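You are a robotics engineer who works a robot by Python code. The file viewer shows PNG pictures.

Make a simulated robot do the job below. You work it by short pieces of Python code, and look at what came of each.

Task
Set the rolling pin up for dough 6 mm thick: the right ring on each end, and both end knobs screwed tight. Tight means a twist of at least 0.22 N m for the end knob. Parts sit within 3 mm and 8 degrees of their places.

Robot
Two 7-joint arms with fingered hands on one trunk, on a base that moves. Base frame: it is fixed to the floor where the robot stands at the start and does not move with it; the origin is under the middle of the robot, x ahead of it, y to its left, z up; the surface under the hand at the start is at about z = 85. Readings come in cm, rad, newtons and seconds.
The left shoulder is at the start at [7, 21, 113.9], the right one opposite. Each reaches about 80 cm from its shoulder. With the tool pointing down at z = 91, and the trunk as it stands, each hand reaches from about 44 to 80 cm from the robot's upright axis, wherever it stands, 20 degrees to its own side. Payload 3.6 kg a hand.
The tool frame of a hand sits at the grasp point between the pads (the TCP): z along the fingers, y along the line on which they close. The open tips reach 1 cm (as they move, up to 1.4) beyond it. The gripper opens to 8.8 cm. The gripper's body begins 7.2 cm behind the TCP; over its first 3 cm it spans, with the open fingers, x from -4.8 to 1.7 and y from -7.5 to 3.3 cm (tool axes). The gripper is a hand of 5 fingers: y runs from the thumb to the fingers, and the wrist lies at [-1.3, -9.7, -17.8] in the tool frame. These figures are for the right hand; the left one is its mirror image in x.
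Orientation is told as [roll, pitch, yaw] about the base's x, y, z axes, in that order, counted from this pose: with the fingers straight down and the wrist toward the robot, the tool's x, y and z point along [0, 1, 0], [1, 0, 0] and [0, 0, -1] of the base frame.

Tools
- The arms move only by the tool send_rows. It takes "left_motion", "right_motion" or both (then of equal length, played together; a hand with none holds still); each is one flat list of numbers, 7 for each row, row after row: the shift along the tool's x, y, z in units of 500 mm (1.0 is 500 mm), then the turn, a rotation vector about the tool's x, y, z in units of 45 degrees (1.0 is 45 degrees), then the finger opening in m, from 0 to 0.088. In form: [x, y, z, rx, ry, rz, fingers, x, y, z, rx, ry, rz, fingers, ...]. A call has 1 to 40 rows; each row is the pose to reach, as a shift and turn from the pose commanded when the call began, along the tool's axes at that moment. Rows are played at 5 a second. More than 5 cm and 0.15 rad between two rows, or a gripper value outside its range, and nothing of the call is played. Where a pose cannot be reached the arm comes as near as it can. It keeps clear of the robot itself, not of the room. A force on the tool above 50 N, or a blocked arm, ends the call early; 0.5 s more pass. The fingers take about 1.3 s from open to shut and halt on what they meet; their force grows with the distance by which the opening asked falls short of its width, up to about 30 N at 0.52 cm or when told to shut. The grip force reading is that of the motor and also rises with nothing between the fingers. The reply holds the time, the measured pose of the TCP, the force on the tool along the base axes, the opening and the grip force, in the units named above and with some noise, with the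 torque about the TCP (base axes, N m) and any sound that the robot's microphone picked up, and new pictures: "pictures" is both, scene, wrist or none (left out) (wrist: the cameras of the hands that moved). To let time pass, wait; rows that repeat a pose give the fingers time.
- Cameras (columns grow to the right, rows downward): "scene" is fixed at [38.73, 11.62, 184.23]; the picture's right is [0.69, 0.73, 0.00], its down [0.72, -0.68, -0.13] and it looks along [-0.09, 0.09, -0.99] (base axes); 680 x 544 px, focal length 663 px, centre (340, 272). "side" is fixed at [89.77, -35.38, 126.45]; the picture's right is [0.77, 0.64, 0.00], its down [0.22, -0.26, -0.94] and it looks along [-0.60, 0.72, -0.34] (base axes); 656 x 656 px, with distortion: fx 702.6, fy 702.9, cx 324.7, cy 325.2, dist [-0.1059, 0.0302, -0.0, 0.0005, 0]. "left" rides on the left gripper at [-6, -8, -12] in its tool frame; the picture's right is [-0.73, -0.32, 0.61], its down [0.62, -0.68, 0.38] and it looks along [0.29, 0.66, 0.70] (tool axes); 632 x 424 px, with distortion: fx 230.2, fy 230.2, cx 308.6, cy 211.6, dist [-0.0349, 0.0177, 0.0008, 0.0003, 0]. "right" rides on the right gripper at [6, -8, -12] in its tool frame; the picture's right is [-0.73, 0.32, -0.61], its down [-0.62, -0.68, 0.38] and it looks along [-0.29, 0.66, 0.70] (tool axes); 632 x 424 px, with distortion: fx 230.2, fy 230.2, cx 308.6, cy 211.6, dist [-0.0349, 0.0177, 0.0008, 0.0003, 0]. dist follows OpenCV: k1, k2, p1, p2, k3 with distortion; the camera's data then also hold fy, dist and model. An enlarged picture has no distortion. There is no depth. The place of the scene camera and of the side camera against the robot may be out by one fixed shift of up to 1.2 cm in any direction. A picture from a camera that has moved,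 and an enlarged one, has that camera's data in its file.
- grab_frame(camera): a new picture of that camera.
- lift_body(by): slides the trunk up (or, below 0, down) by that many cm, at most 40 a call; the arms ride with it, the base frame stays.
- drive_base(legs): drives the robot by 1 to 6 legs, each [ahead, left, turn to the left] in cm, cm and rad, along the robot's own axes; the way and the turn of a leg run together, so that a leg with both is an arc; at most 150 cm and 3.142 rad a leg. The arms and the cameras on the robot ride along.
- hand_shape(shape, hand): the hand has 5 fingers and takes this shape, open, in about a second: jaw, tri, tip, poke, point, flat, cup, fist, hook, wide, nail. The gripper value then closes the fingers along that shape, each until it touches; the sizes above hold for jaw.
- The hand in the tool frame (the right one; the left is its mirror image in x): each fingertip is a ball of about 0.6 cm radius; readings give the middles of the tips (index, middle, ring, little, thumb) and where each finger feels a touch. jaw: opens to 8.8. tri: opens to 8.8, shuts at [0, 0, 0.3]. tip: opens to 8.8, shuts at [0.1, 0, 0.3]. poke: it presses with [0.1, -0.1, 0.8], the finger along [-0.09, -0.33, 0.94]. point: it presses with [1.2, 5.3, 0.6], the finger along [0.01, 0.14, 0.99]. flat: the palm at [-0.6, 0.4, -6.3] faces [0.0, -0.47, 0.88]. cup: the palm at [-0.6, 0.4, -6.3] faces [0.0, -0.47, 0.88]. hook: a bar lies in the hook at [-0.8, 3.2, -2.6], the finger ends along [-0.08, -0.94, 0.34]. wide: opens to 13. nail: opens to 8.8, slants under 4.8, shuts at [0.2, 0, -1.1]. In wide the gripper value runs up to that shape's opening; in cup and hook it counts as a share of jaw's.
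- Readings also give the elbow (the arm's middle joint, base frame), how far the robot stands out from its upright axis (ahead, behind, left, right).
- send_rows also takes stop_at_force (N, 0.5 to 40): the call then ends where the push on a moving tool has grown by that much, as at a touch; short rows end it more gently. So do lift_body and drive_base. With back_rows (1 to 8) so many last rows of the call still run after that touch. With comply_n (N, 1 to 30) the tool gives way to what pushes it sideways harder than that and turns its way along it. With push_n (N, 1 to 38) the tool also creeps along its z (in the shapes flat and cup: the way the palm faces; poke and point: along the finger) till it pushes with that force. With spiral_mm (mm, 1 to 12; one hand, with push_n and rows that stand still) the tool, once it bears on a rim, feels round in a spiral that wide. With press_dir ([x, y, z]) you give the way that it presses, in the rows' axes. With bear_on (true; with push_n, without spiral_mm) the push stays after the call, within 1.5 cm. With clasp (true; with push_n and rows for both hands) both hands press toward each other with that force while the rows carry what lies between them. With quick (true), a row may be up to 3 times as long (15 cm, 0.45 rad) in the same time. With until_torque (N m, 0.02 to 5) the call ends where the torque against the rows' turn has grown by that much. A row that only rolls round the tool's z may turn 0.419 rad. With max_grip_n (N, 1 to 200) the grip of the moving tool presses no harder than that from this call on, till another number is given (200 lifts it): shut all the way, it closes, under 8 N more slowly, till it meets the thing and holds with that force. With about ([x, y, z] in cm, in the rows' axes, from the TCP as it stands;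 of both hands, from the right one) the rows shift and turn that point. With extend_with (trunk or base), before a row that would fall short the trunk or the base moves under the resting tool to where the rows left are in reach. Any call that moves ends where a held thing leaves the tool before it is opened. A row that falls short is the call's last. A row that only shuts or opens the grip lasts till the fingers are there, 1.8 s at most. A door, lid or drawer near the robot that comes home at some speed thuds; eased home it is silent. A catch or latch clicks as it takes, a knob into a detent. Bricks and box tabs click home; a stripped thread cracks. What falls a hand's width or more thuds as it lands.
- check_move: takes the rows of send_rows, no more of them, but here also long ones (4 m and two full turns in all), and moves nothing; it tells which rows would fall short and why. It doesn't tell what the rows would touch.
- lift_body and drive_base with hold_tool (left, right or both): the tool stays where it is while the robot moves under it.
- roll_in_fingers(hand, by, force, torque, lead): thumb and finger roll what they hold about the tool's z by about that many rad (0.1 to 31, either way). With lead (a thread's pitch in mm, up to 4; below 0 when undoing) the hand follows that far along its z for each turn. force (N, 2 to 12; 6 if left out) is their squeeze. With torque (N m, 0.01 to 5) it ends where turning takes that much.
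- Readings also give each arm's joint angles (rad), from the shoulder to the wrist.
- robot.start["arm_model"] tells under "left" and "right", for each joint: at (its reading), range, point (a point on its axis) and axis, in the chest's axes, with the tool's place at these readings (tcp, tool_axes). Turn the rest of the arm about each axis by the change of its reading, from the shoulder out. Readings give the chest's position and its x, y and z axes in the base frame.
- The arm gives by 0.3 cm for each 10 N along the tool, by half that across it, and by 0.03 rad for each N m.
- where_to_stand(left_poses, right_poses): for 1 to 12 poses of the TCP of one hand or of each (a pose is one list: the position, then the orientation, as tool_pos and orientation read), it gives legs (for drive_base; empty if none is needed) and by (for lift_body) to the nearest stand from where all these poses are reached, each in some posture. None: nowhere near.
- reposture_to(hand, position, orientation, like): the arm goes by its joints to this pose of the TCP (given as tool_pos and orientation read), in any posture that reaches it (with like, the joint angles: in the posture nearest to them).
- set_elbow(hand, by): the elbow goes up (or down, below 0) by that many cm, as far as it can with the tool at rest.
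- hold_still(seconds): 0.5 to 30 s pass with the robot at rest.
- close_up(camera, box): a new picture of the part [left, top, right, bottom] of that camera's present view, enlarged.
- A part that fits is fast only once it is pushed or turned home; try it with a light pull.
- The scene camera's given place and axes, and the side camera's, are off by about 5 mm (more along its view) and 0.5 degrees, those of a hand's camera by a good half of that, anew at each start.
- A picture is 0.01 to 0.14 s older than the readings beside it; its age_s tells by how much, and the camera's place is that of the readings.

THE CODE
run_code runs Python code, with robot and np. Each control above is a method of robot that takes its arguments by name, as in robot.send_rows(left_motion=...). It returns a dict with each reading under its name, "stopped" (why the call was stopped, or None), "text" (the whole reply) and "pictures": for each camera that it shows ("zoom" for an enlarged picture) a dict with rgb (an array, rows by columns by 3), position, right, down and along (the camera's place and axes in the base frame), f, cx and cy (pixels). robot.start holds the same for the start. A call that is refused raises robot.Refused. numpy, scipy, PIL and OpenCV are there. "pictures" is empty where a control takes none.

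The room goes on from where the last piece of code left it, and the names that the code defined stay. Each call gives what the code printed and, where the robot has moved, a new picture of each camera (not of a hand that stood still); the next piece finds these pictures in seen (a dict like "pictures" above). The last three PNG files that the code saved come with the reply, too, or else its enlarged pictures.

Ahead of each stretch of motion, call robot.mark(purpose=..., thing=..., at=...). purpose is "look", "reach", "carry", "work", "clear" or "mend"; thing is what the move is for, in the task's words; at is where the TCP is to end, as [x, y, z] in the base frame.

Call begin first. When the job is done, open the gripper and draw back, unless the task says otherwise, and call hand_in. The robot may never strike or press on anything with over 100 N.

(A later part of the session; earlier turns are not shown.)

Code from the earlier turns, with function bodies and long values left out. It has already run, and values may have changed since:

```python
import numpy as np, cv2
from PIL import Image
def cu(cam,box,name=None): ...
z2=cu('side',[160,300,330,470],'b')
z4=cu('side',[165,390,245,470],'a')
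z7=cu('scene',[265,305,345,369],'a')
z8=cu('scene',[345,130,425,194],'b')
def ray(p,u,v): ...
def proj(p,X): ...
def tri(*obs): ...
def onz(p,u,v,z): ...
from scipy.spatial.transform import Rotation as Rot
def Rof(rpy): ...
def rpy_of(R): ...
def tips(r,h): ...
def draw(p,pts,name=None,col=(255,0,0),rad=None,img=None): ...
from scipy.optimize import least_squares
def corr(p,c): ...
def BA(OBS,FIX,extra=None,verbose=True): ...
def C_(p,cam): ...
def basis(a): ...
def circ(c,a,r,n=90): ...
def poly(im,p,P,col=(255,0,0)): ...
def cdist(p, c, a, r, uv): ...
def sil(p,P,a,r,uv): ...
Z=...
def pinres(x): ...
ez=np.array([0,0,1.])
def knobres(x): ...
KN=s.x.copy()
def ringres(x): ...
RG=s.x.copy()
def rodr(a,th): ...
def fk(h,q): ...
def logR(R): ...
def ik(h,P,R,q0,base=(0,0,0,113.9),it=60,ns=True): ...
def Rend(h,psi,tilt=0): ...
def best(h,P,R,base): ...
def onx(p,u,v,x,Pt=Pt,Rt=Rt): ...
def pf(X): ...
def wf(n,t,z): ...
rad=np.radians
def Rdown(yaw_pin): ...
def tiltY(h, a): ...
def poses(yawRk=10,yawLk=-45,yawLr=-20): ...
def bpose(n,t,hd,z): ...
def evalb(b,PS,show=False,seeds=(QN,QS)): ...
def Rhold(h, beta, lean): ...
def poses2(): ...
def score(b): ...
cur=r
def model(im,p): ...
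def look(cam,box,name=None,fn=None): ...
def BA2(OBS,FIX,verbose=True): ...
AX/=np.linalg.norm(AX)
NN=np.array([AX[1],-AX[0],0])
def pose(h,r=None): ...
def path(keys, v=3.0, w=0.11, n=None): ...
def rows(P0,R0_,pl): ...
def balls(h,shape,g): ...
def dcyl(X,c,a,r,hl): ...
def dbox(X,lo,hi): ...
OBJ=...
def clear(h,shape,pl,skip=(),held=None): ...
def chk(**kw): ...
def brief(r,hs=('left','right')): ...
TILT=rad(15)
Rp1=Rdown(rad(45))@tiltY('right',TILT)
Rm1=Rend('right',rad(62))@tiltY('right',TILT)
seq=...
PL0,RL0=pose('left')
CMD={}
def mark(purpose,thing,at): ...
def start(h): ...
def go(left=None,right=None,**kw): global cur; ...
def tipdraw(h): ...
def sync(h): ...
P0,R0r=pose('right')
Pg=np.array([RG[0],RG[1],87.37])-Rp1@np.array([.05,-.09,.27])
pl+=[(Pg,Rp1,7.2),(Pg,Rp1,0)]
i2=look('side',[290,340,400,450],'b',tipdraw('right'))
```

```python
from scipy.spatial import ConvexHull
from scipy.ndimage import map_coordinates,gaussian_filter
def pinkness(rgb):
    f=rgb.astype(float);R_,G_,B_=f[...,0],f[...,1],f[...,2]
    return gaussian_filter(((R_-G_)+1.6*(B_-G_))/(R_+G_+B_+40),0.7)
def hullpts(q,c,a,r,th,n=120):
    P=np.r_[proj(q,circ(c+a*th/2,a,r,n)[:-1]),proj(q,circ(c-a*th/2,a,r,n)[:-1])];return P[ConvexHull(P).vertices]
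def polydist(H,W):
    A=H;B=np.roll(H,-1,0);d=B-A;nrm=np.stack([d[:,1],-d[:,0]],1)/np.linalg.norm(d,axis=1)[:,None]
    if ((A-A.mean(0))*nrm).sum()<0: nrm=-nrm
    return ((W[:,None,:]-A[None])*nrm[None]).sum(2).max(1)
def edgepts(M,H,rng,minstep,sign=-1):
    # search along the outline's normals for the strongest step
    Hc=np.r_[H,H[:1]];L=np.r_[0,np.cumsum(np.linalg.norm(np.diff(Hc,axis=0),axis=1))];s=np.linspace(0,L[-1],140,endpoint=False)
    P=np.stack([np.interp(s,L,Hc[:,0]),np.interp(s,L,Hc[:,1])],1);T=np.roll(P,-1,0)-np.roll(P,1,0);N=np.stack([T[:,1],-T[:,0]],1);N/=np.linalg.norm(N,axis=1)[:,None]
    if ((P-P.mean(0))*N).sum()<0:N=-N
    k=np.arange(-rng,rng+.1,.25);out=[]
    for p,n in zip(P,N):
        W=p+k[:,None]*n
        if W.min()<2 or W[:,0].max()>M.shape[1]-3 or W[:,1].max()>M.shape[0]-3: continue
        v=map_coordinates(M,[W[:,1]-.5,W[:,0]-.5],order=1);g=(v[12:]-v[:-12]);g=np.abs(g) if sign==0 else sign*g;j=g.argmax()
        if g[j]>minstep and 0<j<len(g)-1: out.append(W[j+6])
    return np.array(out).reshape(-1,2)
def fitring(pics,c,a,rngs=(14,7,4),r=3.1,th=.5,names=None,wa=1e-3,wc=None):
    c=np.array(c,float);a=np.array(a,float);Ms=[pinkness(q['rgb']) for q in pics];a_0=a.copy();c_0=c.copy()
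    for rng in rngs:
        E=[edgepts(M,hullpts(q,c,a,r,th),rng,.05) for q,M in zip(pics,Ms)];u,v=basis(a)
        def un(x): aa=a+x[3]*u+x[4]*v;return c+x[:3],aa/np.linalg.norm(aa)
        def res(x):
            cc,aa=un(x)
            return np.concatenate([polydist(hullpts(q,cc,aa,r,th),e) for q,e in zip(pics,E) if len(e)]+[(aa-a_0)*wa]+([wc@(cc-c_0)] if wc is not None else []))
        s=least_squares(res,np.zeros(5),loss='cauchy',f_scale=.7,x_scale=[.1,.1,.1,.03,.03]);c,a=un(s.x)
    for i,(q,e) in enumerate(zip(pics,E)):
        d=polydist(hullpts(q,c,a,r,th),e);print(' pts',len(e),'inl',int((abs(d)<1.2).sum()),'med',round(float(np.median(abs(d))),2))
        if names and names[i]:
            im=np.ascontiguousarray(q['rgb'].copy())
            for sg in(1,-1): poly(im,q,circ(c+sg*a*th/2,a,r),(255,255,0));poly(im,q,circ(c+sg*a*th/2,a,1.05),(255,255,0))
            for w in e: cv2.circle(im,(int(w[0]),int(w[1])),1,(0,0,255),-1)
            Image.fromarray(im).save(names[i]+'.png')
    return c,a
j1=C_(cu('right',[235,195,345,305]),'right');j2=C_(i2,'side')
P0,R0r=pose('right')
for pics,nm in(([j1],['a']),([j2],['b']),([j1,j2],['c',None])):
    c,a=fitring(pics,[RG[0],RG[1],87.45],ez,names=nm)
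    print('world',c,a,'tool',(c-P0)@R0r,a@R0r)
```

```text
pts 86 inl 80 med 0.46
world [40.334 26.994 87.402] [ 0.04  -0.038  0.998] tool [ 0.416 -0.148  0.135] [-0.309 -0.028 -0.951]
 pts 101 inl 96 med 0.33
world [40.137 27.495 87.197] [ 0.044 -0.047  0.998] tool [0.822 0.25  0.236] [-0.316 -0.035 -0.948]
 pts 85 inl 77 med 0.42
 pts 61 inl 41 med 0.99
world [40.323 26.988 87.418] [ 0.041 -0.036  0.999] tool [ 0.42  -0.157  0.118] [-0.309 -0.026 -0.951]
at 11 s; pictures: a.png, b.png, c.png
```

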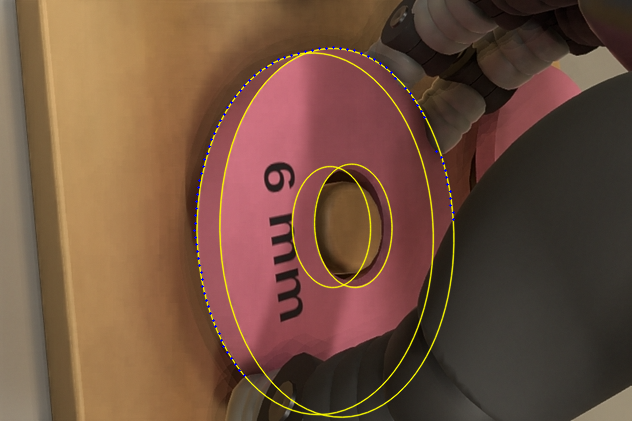

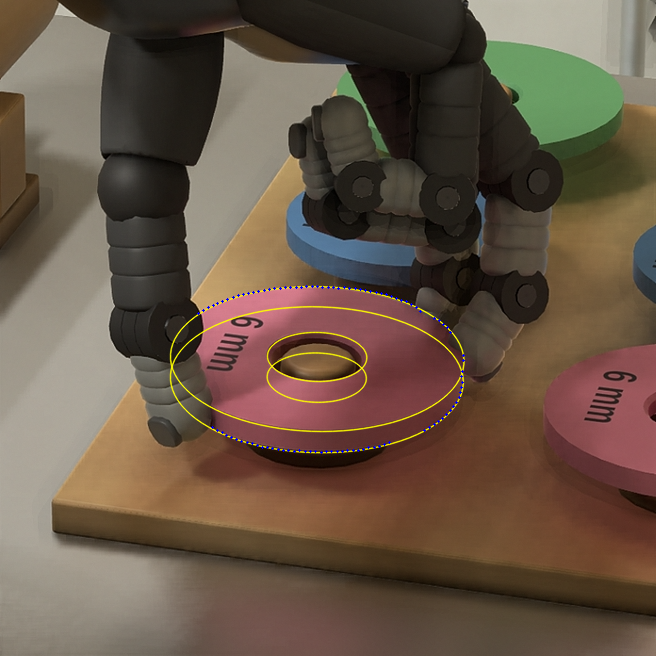

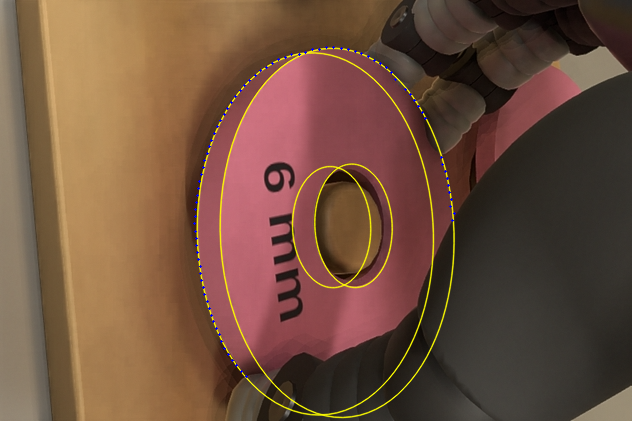

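```python
def align(Rn,a_t,d):
    v=Rn@a_t/np.linalg.norm(a_t);w=np.cross(v,d);s=np.linalg.norm(w)
    return Rn if s<1e-9 else rodr(w/s,np.arctan2(s,v@d))@Rn
ct=np.array([.35,-.12,.1]);at=np.array([.31,.028,.95]);at/=np.linalg.norm(at)
Rm1=align(Rend('right',rad(62))@tiltY('right',rad(18)),at,AX)
def slerp(A,B,s): return A@Rot.from_rotvec(s*Rot.from_matrix(A.T@B).as_rotvec()).as_matrix()
sync('right');P0,R0r=pose('right')
Ps=wf(0,-18.3,89.57)-Rm1@ct
keysR=[(P0,R0r,0),(P0+[0,0,2],R0r,0),(wf(12,-5,94),slerp(R0r,Rm1,.15),0),(wf(6,-17,95),slerp(R0r,Rm1,.65),0),(wf(.8,-19.6,91.6),slerp(R0r,Rm1,.97),0),(Ps,Rm1,0)]
plR=path(keysR,v=2.6,w=.1)
def ringballs(ct,at): return np.array([np.r_[p,.3] for p in circ(ct,at,2.85,16)])
print(len(plR),clear('right','tri',[(P,R,6.2) for P,R,g in plR],skip=('p1',),held=ringballs(ct,at)))
RhL=Rhold('left',rad(-20),0);PhL=wf(0,-1,89.57)-.25*RhL[:,2]
PL0,RL0=pose('left')
plL=path([(PL0,RL0,8.8),(PhL-11*RhL[:,2]+4*AX,RhL,7.6),(PhL-4*RhL[:,2],RhL,7.2),(PhL,RhL,7.2)],n=len(plR))
print(clear('left','jaw',plL))
def handgap(plL,shL,plR,shR):
    out=[]
    for (P,R,g),(Q,S_,g2) in zip(plL,plR):
        a=balls('left',shL,g);b=balls('right',shR,g2);A=P+a[:,:3]@R.T;B_=Q+b[:,:3]@S_.T
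        out.append((np.linalg.norm(A[:,None]-B_[None],axis=2)-a[:,3:4]-b[:,3][None]).min())
    return np.round(out,1)
print(handgap(plL,'jaw',plR,'tri'))
print(chk(left_motion=rows(PL0,RL0,plL),right_motion=rows(P0,R0r,plR)))
```

```text
23 {'table': (0.81, 22, 17), 'board': (1.46, 0, 5), 'p2': (1.38, 0, 14), 'b1': (2.07, 0, 6), 'stud': (2.35, 21, 30), 'pin': (2.47, 22, 5)}
{'pin': (0.91, 22, 9), 'table': (2.3, 22, 14), 'cradle': (1.73, 22, 14)}
[27.2 25.4 24.7 23.8 22.9 22.4 22.  21.7 20.8 20.  19.3 18.8 18.4 18.1 17.8 17.7 17.6 17.2 16.5 16.2 15.9 15.3 15.1]
every row is in reach
left fingertips at the last pose, as now bent (base frame): [[32.8, 22.8, 87.9], [32.3, 24.1, 87.8], [31.8, 25.4, 88.1], [31.6, 26.7, 89.7], [24.1, 19.5, 91.4]]
right fingertips at the last pose, as now bent (base frame): [[38.2, 7.3, 88.1], [37.7, 6.6, 86.8], [37.2, 0.2, 88.8], [37.2, -0.6, 88.2], [32.6, 4.4, 90.6]]
at 11 s; pictures: scene, side
```

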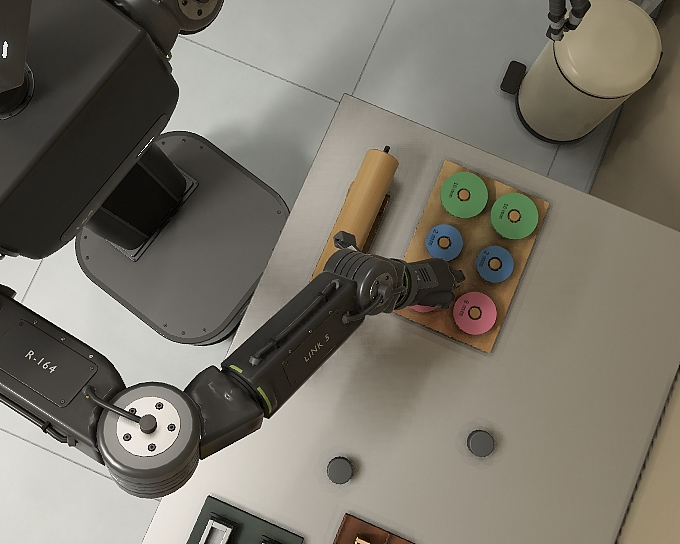

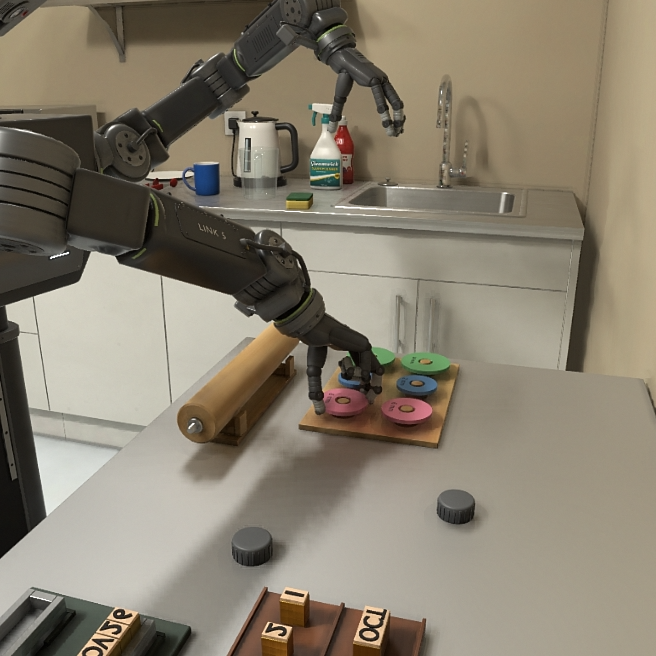

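```python
keysR[-1]=(Ps+[0,0,.4]-.3*AX,Rm1,0);plR=path(keysR,n=26)
plL=path([(PL0,RL0,8.8),(PhL-11*RhL[:,2]+4*AX,RhL,7.6),(PhL-4*RhL[:,2],RhL,7.2),(PhL,RhL,7.2)],n=26)
mark('carry','6 mm ring',Ps)
go(left=plL,right=plR)
```

```text
left err [-0.255 -0.107  0.095] [ 0.004 -0.002 -0.003]
right err [-0.142  0.008 -0.215] [0.002 0.001 0.002]
t 17.5 stopped None
left pf [-0.17  -1.107 89.9  ] rpy [0.004, 0.347, 0.409] F(n,t,z) [-0.578 -0.076  0.3  ] T [ 0.001 -0.022 -0.03 ] open 7.2 grip 0.1 
  q [-1.072, 2.557, 0.88, 2.286, 1.321, -1.1, 1.939] elbow [ -1.088  24.994 125.36 ] 
  tips [[-0.56, 4.23, 0.31], [0.86, 4.12, 0.25], [2.29, 4.38, -0.02], [3.64, 4.3, -1.31], [-0.06, -4.33, 0.2]]
right pf [ -0.172 -18.793  89.43 ] rpy [1.273, 0.489, 0.445] F(n,t,z) [-0.682  0.187 -0.6  ] T [-0.01   0.026 -0.01 ] open 5.43 grip 14.3 
  q [1.23, 1.042, -1.695, 1.965, 2.197, -0.38, 0.719] elbow [-28.597 -52.842 107.76 ] 
  tips [[0.62, 3.21, 0.27], [-0.86, 3.14, 0.29], [-2.11, -0.34, -5.53], [-3.1, -0.51, -6.04], [0.07, -3.53, 0.36]]
['right_touch: [[0.66, 2.93, 0.12], [-0.62, 2.8, 0.33], -, -, [0.1, -3.02, 0.25]]', "left joints allow a turn about the tool's z of: [1.222, 0.0]", "right joints allow a turn about the tool's z of: [1.92, -1.745]"] [-7.56, 4.19, 113.86]
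at 17 s; pictures: scene, right, left, side
```

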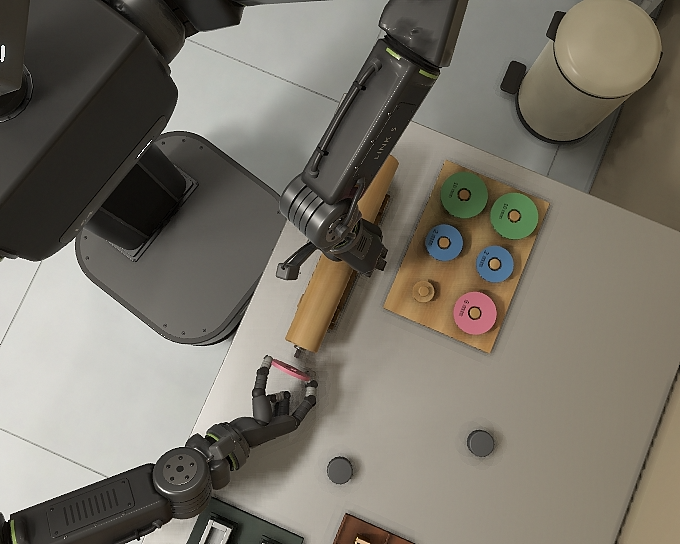

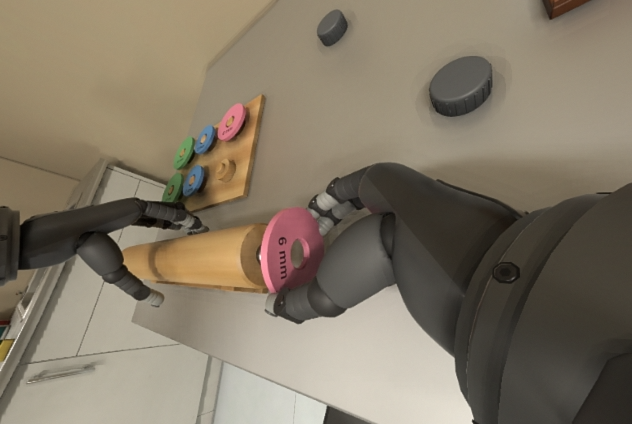

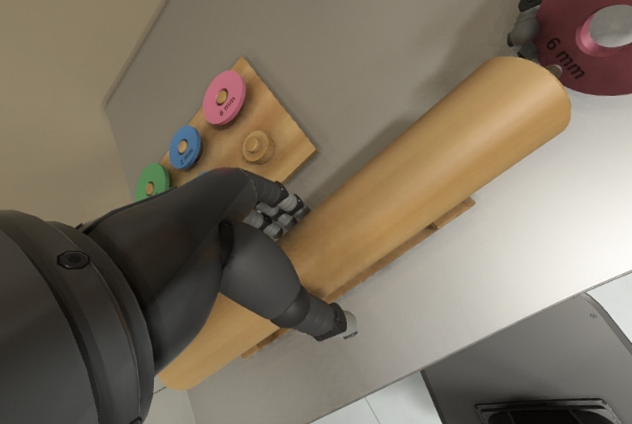

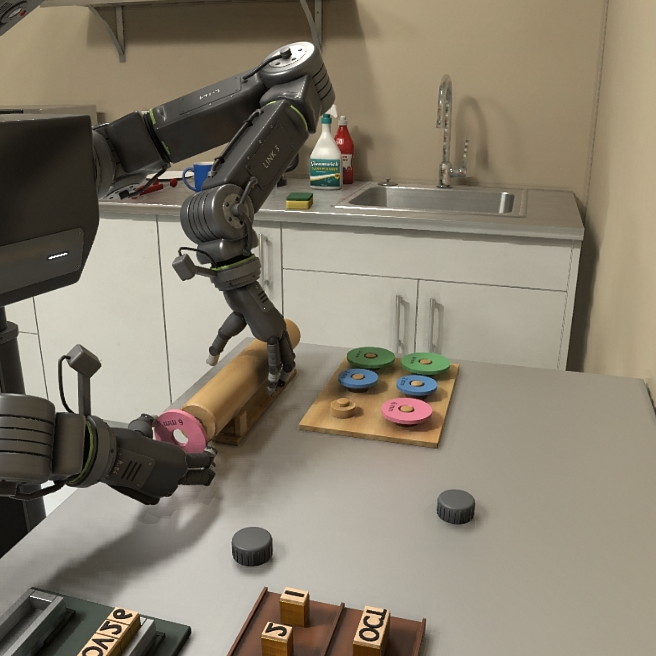

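```python
i1=look('left',[230,170,400,350],'a',tipdraw('left'));i2=look('side',[190,310,310,430],'b',tipdraw('left'))
r=robot.grab_frame(camera='scene');print(r.keys())
print(pf(tips(cur,'left')),np.linalg.norm((pf(tips(cur,'left'))-[0,0,89.57])[:,[0,2]],axis=1))
```

```text
dict_keys(['stopped', 'text', 'taken', 'pictures'])
[[ 3.701 -1.67  88.168]
 [ 3.622 -0.25  88.267]
 [ 3.962  1.178 88.438]
 [ 4.328  2.523 89.683]
 [-4.31  -1.161 91.184]] [3.958 3.849 4.12  4.33  4.602]
at 17 s; pictures: a.png, b.png
```

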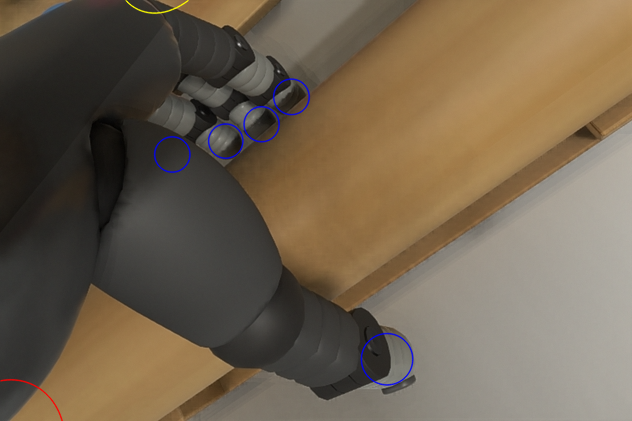

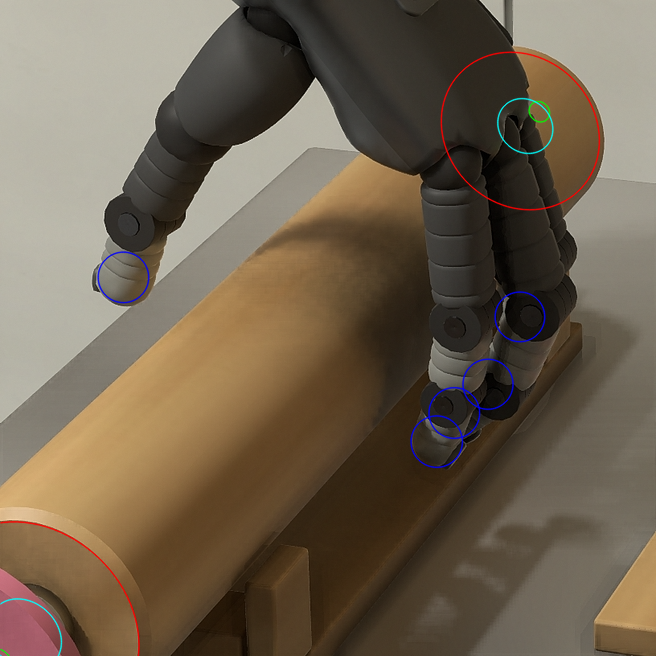

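```python
Pn=CMD['left'][0]+.38*RhL[:,1]
mark('reach','rolling pin',Pn)
go(left=[(Pn,RhL,6.4),(Pn,RhL,5.8),(Pn,RhL,0)],max_grip_n=25)
brief(cur,['right'])
k1=look('scene',[255,325,335,389],'a',model);k2=look('side',[145,385,235,475],'b',model);k3=look('right',[225,190,345,310],'c',model)
```

```text
left err [-0.22  -0.081 -0.145] [ 0.003 -0.001 -0.002]
t 19.5 stopped None
left pf [ 0.223 -1.081 89.53 ] rpy [0.003, 0.348, 0.409] F(n,t,z) [ 1.172  0.69  -0.7  ] T [ 0.005 -0.013 -0.12 ] open 4.28 grip 24.5 
  q [-1.075, 2.555, 0.874, 2.276, 1.316, -1.093, 1.929] elbow [ -1.387  24.96  124.86 ] 
  tips [[-0.5, 2.74, 0.3], [0.92, 2.67, 0.27], [2.25, 2.87, -0.03], [3.57, 2.55, -1.01], [0.01, -2.95, 0.21]]
['left_touch: [[-0.54, 2.25, 0.23], [0.86, 2.25, 0.29], [2.3, 2.35, 0.0], [3.62, 2.27, -0.73], [0.01, -2.66, 0.22]]', 'right_touch: [[0.63, 2.89, 0.03], [-0.6, 2.83, 0.34], -, -, [-0.01, -3.02, 0.15]]', "left joints allow a turn about the tool's z of: [1.047, 0.0]"] [-7.53, 4.2, 113.86]
t 19.5 stopped None
right pf [ -0.172 -18.793  89.43 ] rpy [1.273, 0.489, 0.445] F(n,t,z) [ 0.502  0.654 -0.9  ] T [-0.021 -0.024  0.02 ] open 5.16 grip 14.1 
  q [1.23, 1.042, -1.695, 1.965, 2.197, -0.38, 0.719] elbow [-28.597 -52.842 107.76 ] 
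  tips [[0.78, 3.1, 0.38], [-0.86, 3.14, 0.29], [-2.11, -0.34, -5.53], [-3.1, -0.51, -6.04], [0.02, -3.57, 0.24]]
['left_touch: [[-0.54, 2.25, 0.23], [0.86, 2.25, 0.29], [2.3, 2.35, 0.0], [3.62, 2.27, -0.73], [0.01, -2.66, 0.22]]', 'right_touch: [[0.63, 2.89, 0.03], [-0.6, 2.83, 0.34], -, -, [-0.01, -3.02, 0.15]]', "left joints allow a turn about the tool's z of: [1.047, 0.0]"] [-7.53, 4.2, 113.86]
at 20 s; pictures: scene, left, side, a.png, b.png, c.png
```

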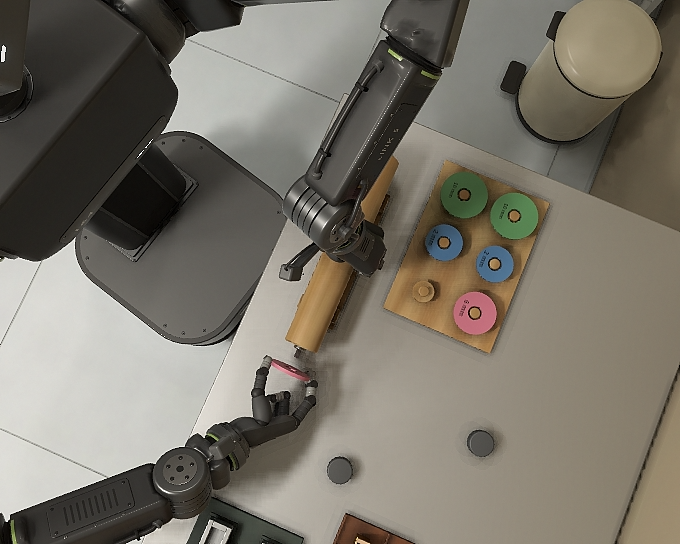

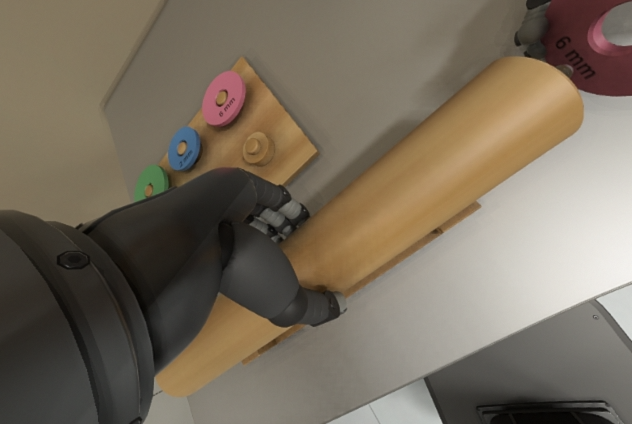

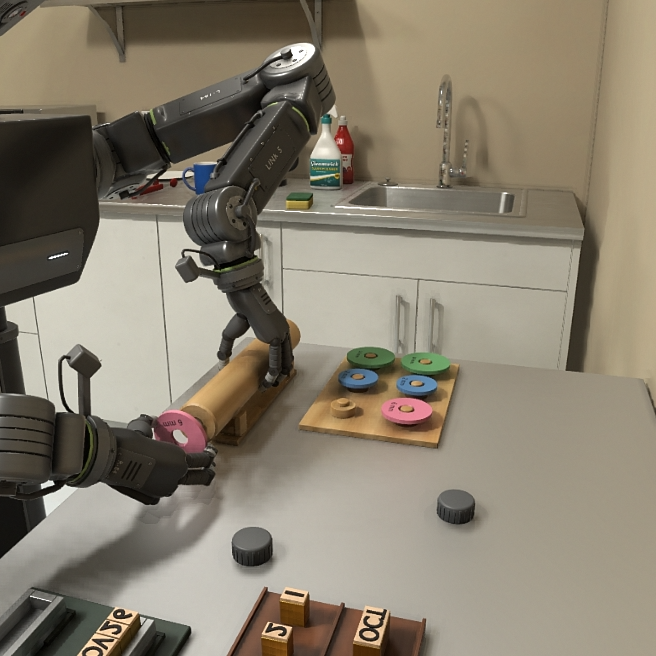

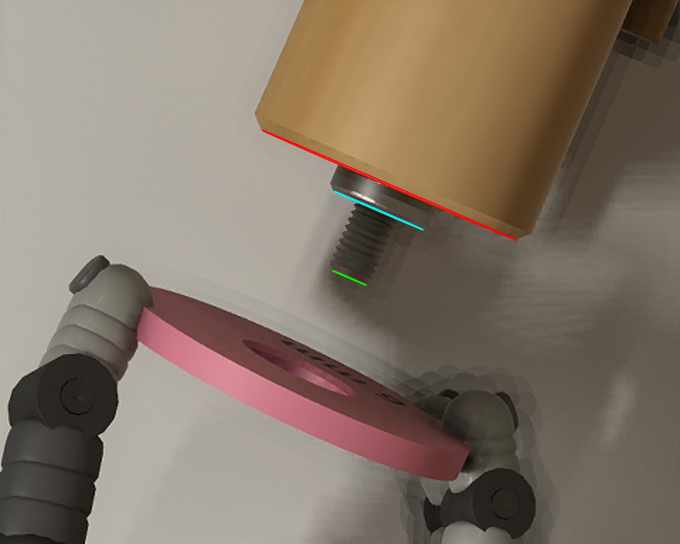

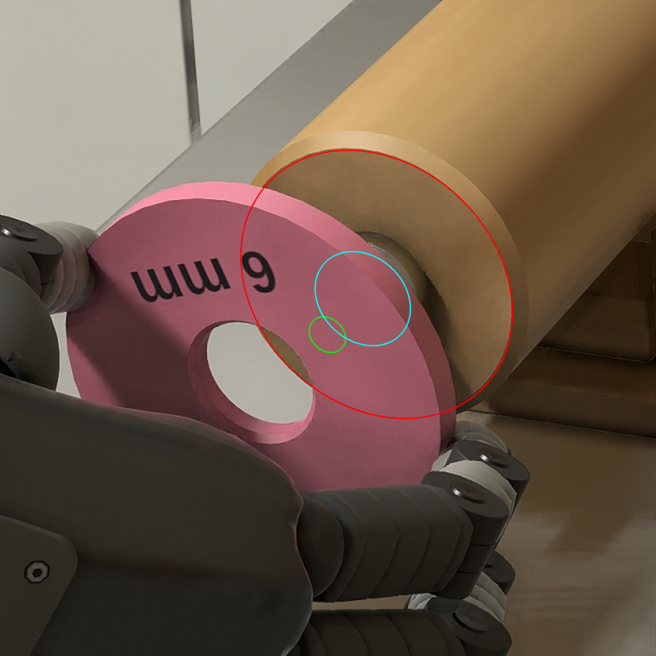

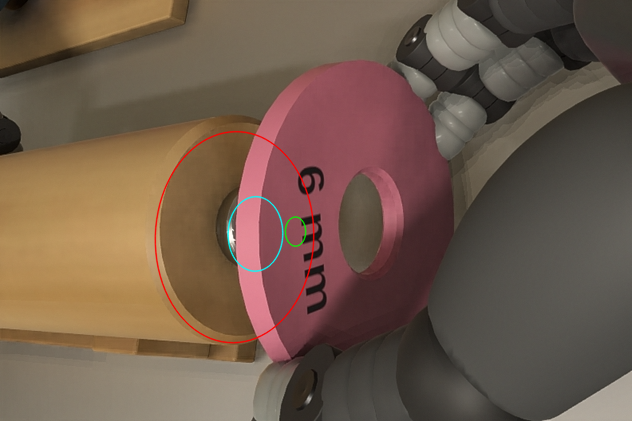

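```python
P0,R0r=pose('right');c0=P0+R0r@ct
a0=AX*np.cos(.2)-ez*np.sin(.2)
K1,K2,K3=C_(k1,'scene'),C_(k2,'side'),C_(k3,'right')
FR=np.stack([NN,AX,ez],1)
for a_i in (AX*np.cos(.2)+ez*np.sin(.2),a0):
    c,a=fitring([K1,K2],c0,a_i,rngs=(30,20,10,5),names=['a','b']);print(pf(c),a@FR,'tool',(c-P0)@R0r,a@R0r)
    c3,a3=fitring([K3],c0,a_i,rngs=(30,20,10,5),names=['c']);print(pf(c3),a3@FR,'tool',(c3-P0)@R0r,a3@R0r)
```

```text
pts 123 inl 114 med 0.22
 pts 74 inl 74 med 0.26
[ -0.116 -18.563  89.885] [0.044 0.996 0.078] tool [ 0.48  -0.157  0.091] [0.393 0.032 0.919]
 pts 96 inl 71 med 0.59
[  0.203 -18.36   89.632] [0.095 0.991 0.097] tool [0.469 0.25  0.294] [0.429 0.069 0.901]
 pts 123 inl 113 med 0.24
 pts 37 inl 21 med 1.19
[ -0.146 -18.622  89.428] [ 0.029  0.985 -0.172] tool [0.063 0.029 0.158] [0.171 0.137 0.976]
 pts 92 inl 88 med 0.24
[  0.048 -18.721  89.877] [0.053 0.996 0.071] tool [ 0.496 -0.013 -0.085] [0.391 0.044 0.92 ]
at 20 s; pictures: a.png, b.png, c.png
```

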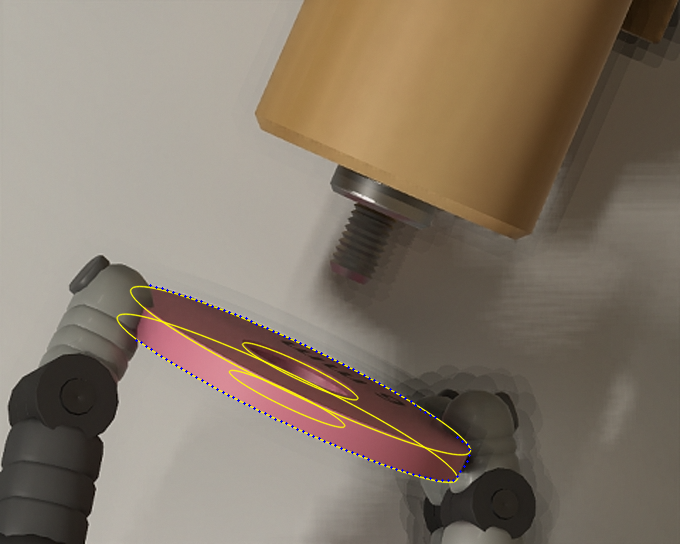

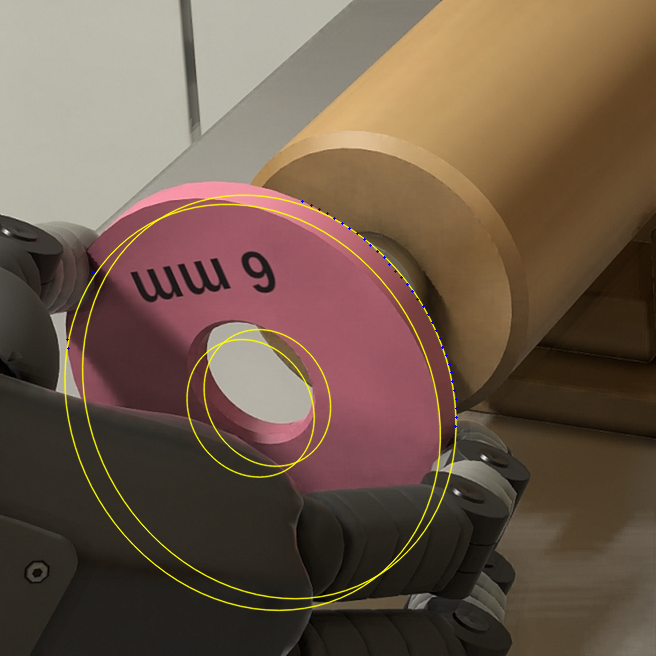

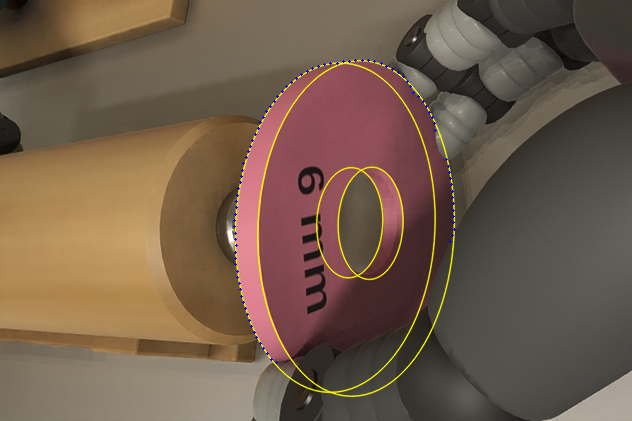

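```python
c,a=fitring([K1,K2],c0,AX*np.cos(.1)+ez*np.sin(.1),rngs=(30,20,10,5))
for k,(v,cam) in dict(z2=(z2,'side'),z4=(z4,'side'),z7=(z7,'scene'),z8=(z8,'scene')).items(): Z[k]=C_(v,cam)
def pr2(x):
    P=wf(*x[:3]);return np.concatenate([sil(Z['z7'],P,AX,x[3],[(171,284),(294,0),(449,396),(619,0)]),cdist(Z['z4'],P,AX,x[4],[(106,245),(220,126),(412,300),(300,429),(340,172),(150,352)]),
       proj(Z['z4'],P-AX*x[5])[0]-[203,335],proj(Z['z7'],P-AX*x[5])[0]-[264,447],cdist(Z['z7'],P,AX,x[4],[(178,299),(435,408)])])
s=least_squares(pr2,[0,-15,89.57,2.5,2.3,1.65]);print(s.x,s.fun)
FRc=s.x[:3].copy()
def correct(h,c,a,ctgt,atgt):
    # new commanded pose that takes the held part from (c,a) to (ctgt,atgt)
    Pc,Rc=start(h);D=align(np.eye(3),a,atgt)
    return ctgt+D@(Pc-c),D@Rc
Pn,Rn=correct('right',c,a,wf(FRc[0],-16.25,FRc[2]),AX)
Pc,Rc=start('right')
pl=path([(Pc,Rc,0),(Pn-1.1*AX,Rn,0),(Pn,Rn,0)],v=.6,w=.04)
print(len(pl),clear('right','tri',[(P+pose('right')[0]-Pc,R,6.2) for P,R,g in pl]))
mark('carry','6 mm ring',Pn)
go(right=pl,stop_at_force=4)
k1=cu('scene',[255,325,335,389]);k2=cu('side',[145,385,235,475]);K1,K2=C_(k1,'scene'),C_(k2,'side')
c,a=fitring([K1,K2],wf(0,-16.25,89.57),AX,rngs=(20,10,5),names=['a','b']);P0,R0r=pose('right');print(pf(c),a@FR,'tool',(c-P0)@R0r,a@R0r)
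```

```text
pts 123 inl 114 med 0.23
 pts 74 inl 74 med 0.26
[ -0.004 -14.969  89.581   2.48    2.283   1.678] [-0.184  0.954 -0.256 -0.514  1.329  0.797 -0.674  0.722 -2.936 -3.161  0.605  0.24  -0.345  0.067  0.497  3.81 ]
7 {'table': (0.99, 6, 14), 'pin': (0.91, 6, 5), 'stud': (2.3, 6, 9)}
right err [ 0.087 -0.056 -0.149] [ 0.006 -0.001 -0.002]
t 21.5 stopped None
right pf [  0.178 -16.557  89.21 ] rpy [1.188, 0.49, 0.445] F(n,t,z) [ 0.459 -0.199  1.   ] T [-0.009  0.004  0.01 ] open 5.16 grip 14.2 
  q [1.403, 0.96, -1.864, 1.988, 2.056, -0.333, 0.895] elbow [-25.462 -51.85  109.69 ] 
  tips [[0.78, 3.1, 0.38], [-0.64, 3.13, 0.32], [-2.11, -0.34, -5.53], [-3.1, -0.51, -6.04], [0.02, -3.57, 0.24]]
['left_touch: [[-0.36, 2.28, 0.29], [0.91, 2.24, 0.29], [2.28, 2.32, 0.02], [3.58, 2.04, -0.9], [-0.01, -2.63, 0.31]]', 'right_touch: [[0.51, 2.88, 0.03], [-0.54, 2.83, 0.32], -, -, [-0.06, -3.08, 0.22]]', "right joints allow a turn about the tool's z of: [1.92, -1.745]"] [-7.62, 4.17, 113.52]
 pts 121 inl 97 med 0.59
 pts 65 inl 62 med 0.5
[  0.12  -16.338  89.505] [ 0.004  1.    -0.015] tool [ 0.302 -0.184  0.117] [0.378 0.042 0.925]
at 22 s; pictures: scene, right, left, side, a.png, b.png
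```

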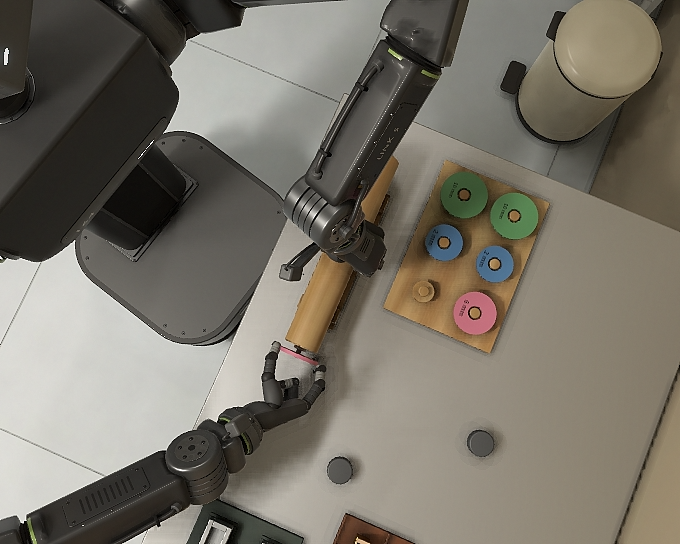

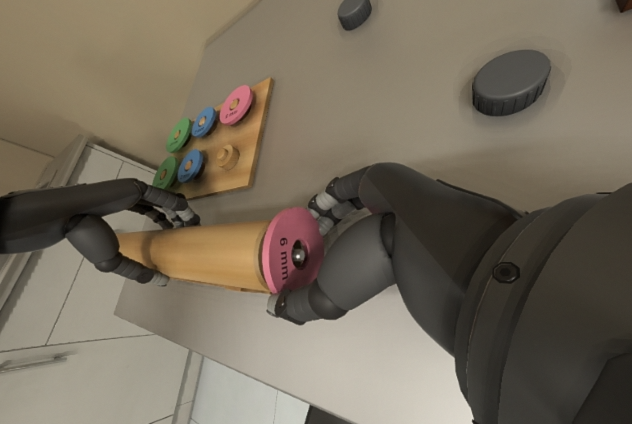

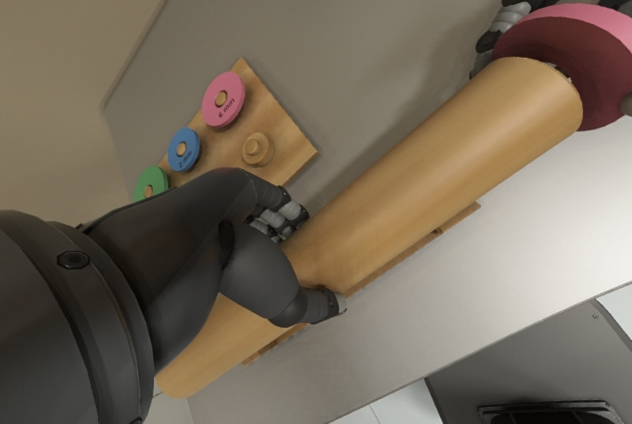

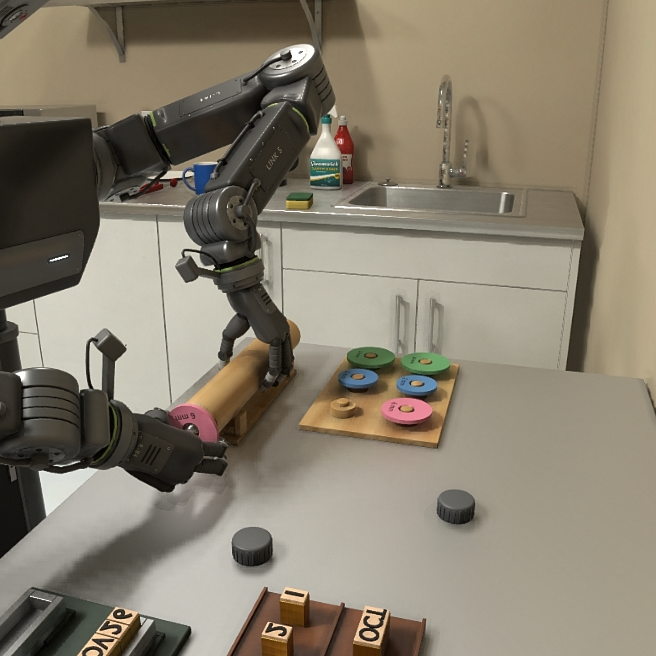

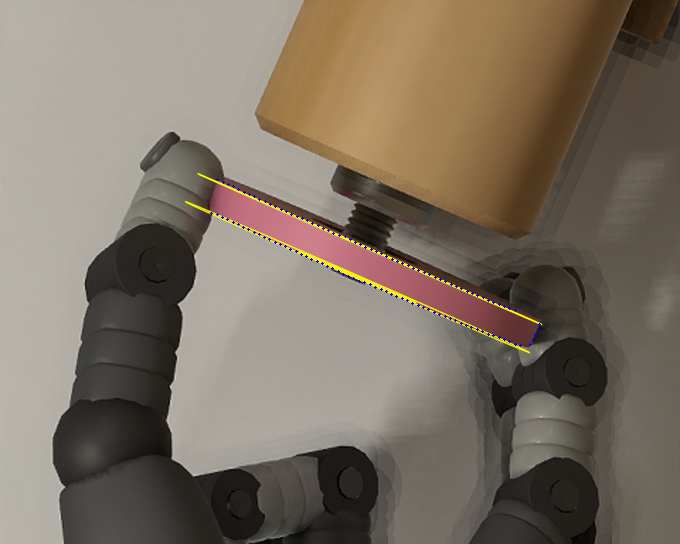

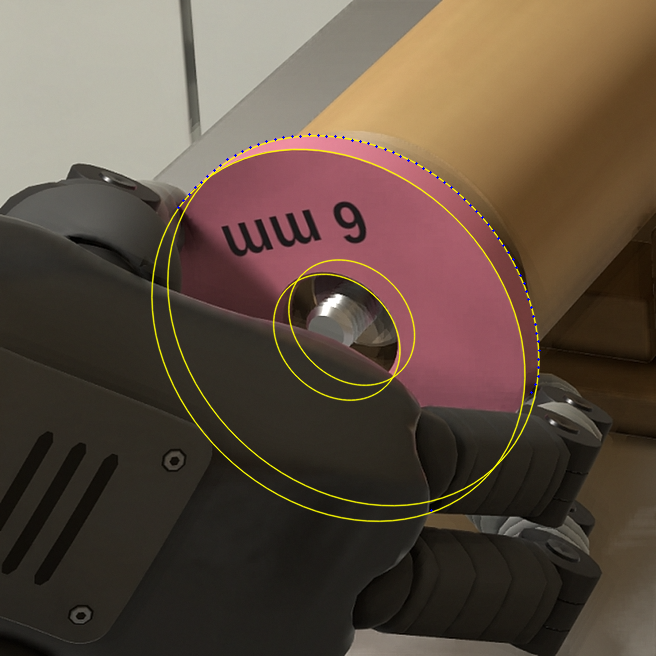

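```python
Pc,Rc=start('right')
d=wf(FRc[0],pf(c)[1],FRc[2])-c;print(d@FR)
pl=[(Pc+d+AX*s_,Rc,0) for s_ in(.15,.35,.55,.7,.85,1.0,1.12,1.24,1.36)]
mark('carry','6 mm ring',Pc+d+AX*1.12)
go(right=pl,stop_at_force=4);brief(cur,['left'])
k1=cu('scene',[255,325,335,389]);k2=cu('side',[145,385,235,475]);K1,K2=C_(k1,'scene'),C_(k2,'side')
c,a=fitring([K1,K2],wf(0,-15.3,89.57),AX,rngs=(20,10,5));P0,R0r=pose('right');print(pf(c),a@FR,'tool',(c-P0)@R0r,a@R0r)
k3=cu('right',[235,195,345,305])
```

```text
[-0.124  0.     0.076]
right err [ 0.049 -0.157 -0.185] [ 0.006  0.    -0.001]
t 24.3 stopped stopped in row 9 (right hand): the force on the tool changed by as much as was asked; the commanded pose now lies on the row's line, as far along as the tool got
right pf [  0.017 -15.298  89.25 ] rpy [1.188, 0.491, 0.446] F(n,t,z) [ 0.478 -1.408  0.   ] T [ 0.05  -0.011  0.03 ] open 5.19 grip 14.5 
  q [1.438, 0.932, -1.908, 2.005, 2.005, -0.295, 0.97] elbow [-24.687 -51.674 110.03 ] 
  tips [[0.66, 3.14, 0.35], [-0.91, 3.08, 0.3], [-2.11, -0.34, -5.53], [-3.1, -0.51, -6.04], [0.02, -3.57, 0.24]]
['left_touch: [[-0.36, 2.22, 0.27], [1.0, 2.34, 0.24], [2.28, 2.29, -0.01], [3.66, 2.1, -0.93], [0.04, -2.56, 0.28]]', 'right_touch: [[0.59, 2.85, 0.08], [-0.54, 2.81, 0.28], -, -, [-0.05, -3.12, 0.17]]', "right joints allow a turn about the tool's z of: [1.92, -1.92]", "stopped in row 9 (right hand): the force on the tool changed by as much as was asked; the commanded pose now lies on the row's line, as far along as the tool got"] [-7.64, 4.19, 113.52]
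t 24.3 stopped stopped in row 9 (right hand): the force on the tool changed by as much as was asked; the commanded pose now lies on the row's line, as far along as the tool got
left pf [ 0.302 -1.05  89.53 ] rpy [0.006, 0.347, 0.405] F(n,t,z) [1.136 1.36  0.   ] T [ 0.038 -0.038 -0.08 ] open 3.74 grip 24.9 
  q [-1.066, 2.552, 0.878, 2.278, 1.328, -1.096, 1.92] elbow [ -1.355  25.285 124.94 ] 
  tips [[-0.32, 2.65, 0.27], [1.02, 2.73, 0.32], [2.34, 2.72, 0.0], [3.6, 2.41, -0.97], [0.05, -3.04, 0.31]]
['left_touch: [[-0.36, 2.22, 0.27], [1.0, 2.34, 0.24], [2.28, 2.29, -0.01], [3.66, 2.1, -0.93], [0.04, -2.56, 0.28]]', 'right_touch: [[0.59, 2.85, 0.08], [-0.54, 2.81, 0.28], -, -, [-0.05, -3.12, 0.17]]', "right joints allow a turn about the tool's z of: [1.92, -1.92]", "stopped in row 9 (right hand): the force on the tool changed by as much as was asked; the commanded pose now lies on the row's line, as far along as the tool got"] [-7.64, 4.19, 113.52]
 pts 127 inl 118 med 0.24
 pts 64 inl 62 med 0.25
[ -0.05  -15.139  89.614] [0.002 1.    0.001] tool [ 0.332 -0.225  0.041] [0.391 0.032 0.92 ]
at 24 s; pictures: scene, right, side, 073_zoom.png, 074_zoom.png, 075_zoom.png
```

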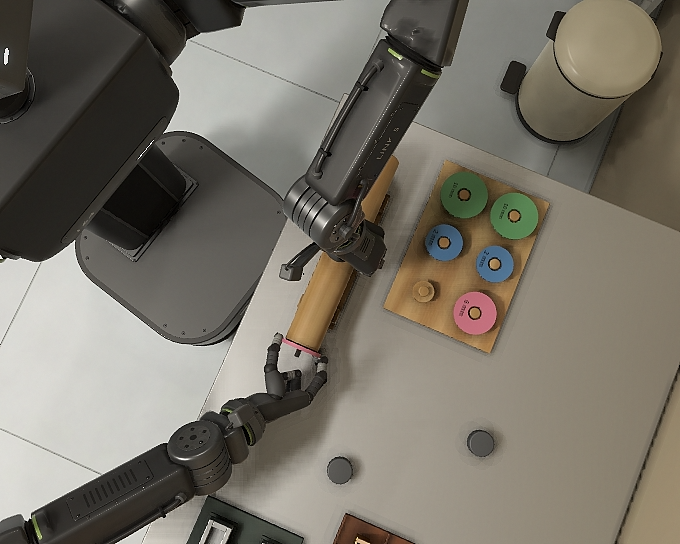

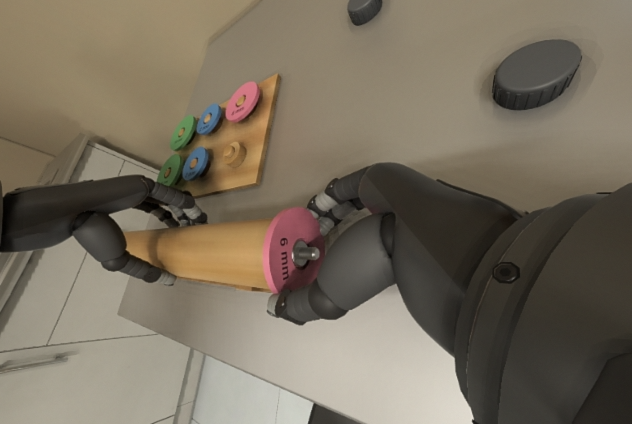

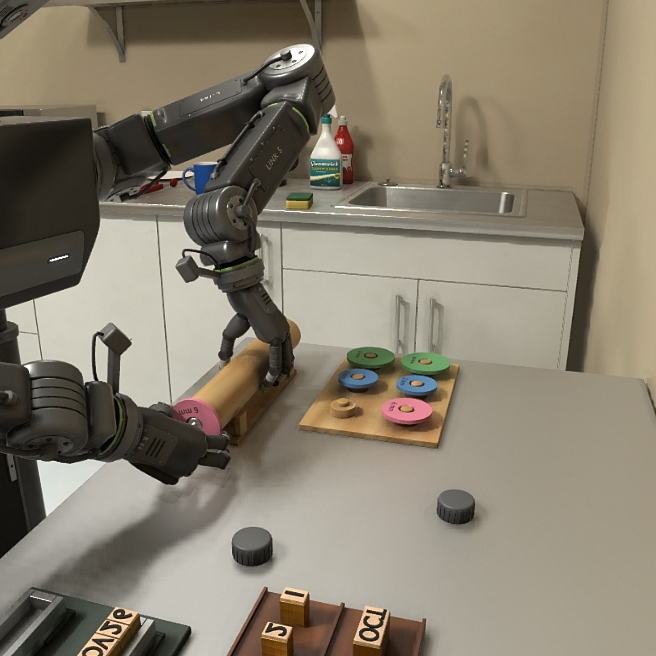

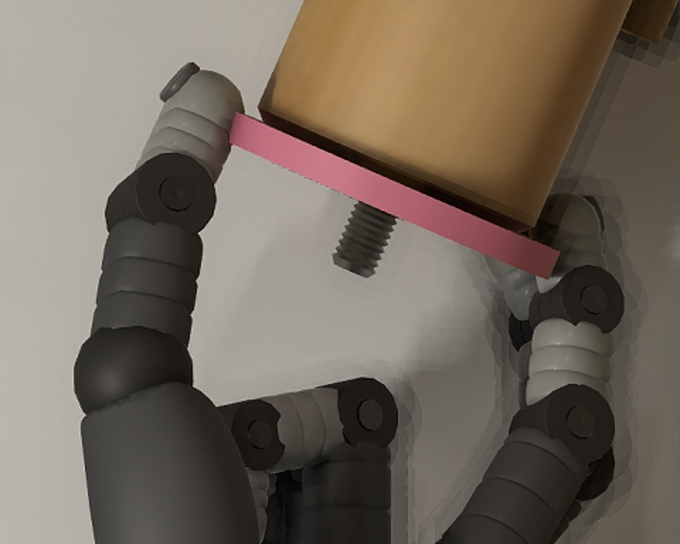

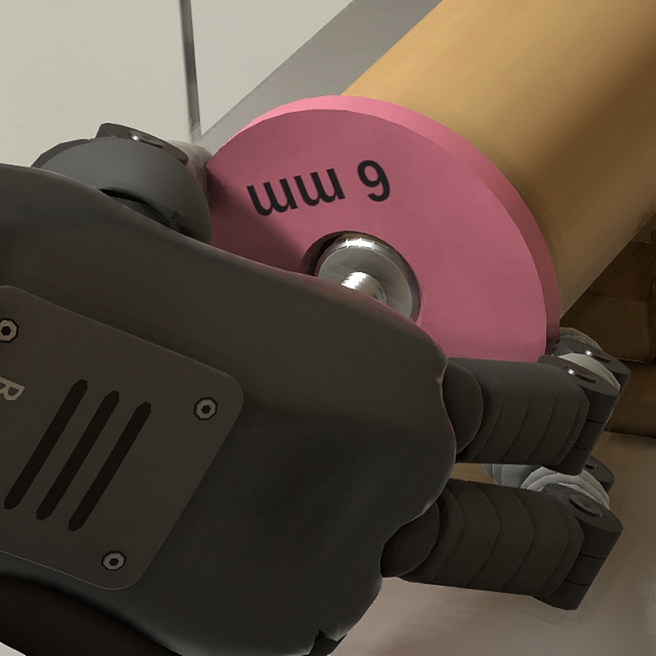

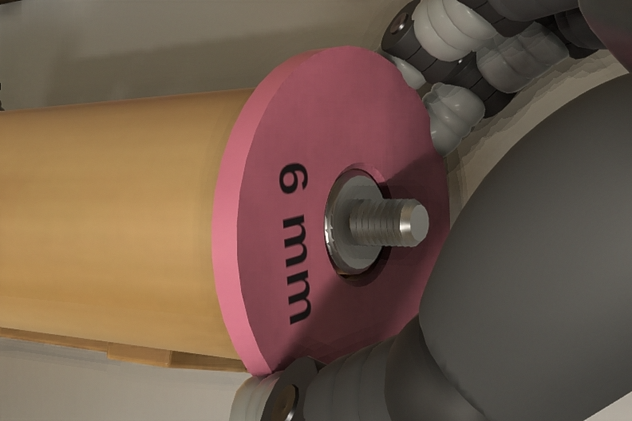

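```python
P0,R0r=pose('right');sync('right')
Rk=Rdown(rad(55));Pk=np.array([KN[0],KN[1],86.05])-Rk@np.array([.08,-.1,.3])
OBJ['ringR']=lambda X:dcyl(X,wf(0,-15.2,89.57),AX,3.1,.25);OBJ.pop('p1',None)
pl=[(P0,R0r,7.3),(P0,R0r,7.3)]+path([(P0,R0r,7.3),(P0-2.2*AX+[0,0,.15],R0r,7.3),(wf(3,-22.5,93),slerp(R0r,Rk,.25),6.8),(Pk+[0,0,6.5]-2*NN,slerp(R0r,Rk,.85),5.6),(Pk+[0,0,3.2],Rk,5.2)],v=2.4,w=.11)
print(len(pl),clear('right','tri',pl));print(chk(right_motion=rows(P0,R0r,pl)))
```

```text
21 {'table': (0.83, 0, 14), 'pin': (0.97, 1, 8), 'stud': (2.52, 0, 9), 'ringR': (0.36, 1, 8), 'k1': (2.02, 20, 8)}
every row is in reach
right fingertips at the last pose, as now bent (base frame): [[50.7, 3.9, 89.1], [52.2, 3.6, 89.2], [52.8, -0.1, 95.0], [53.7, -0.4, 95.5], [50.1, -2.7, 89.3]]
at 24 s; pictures: scene, side
```

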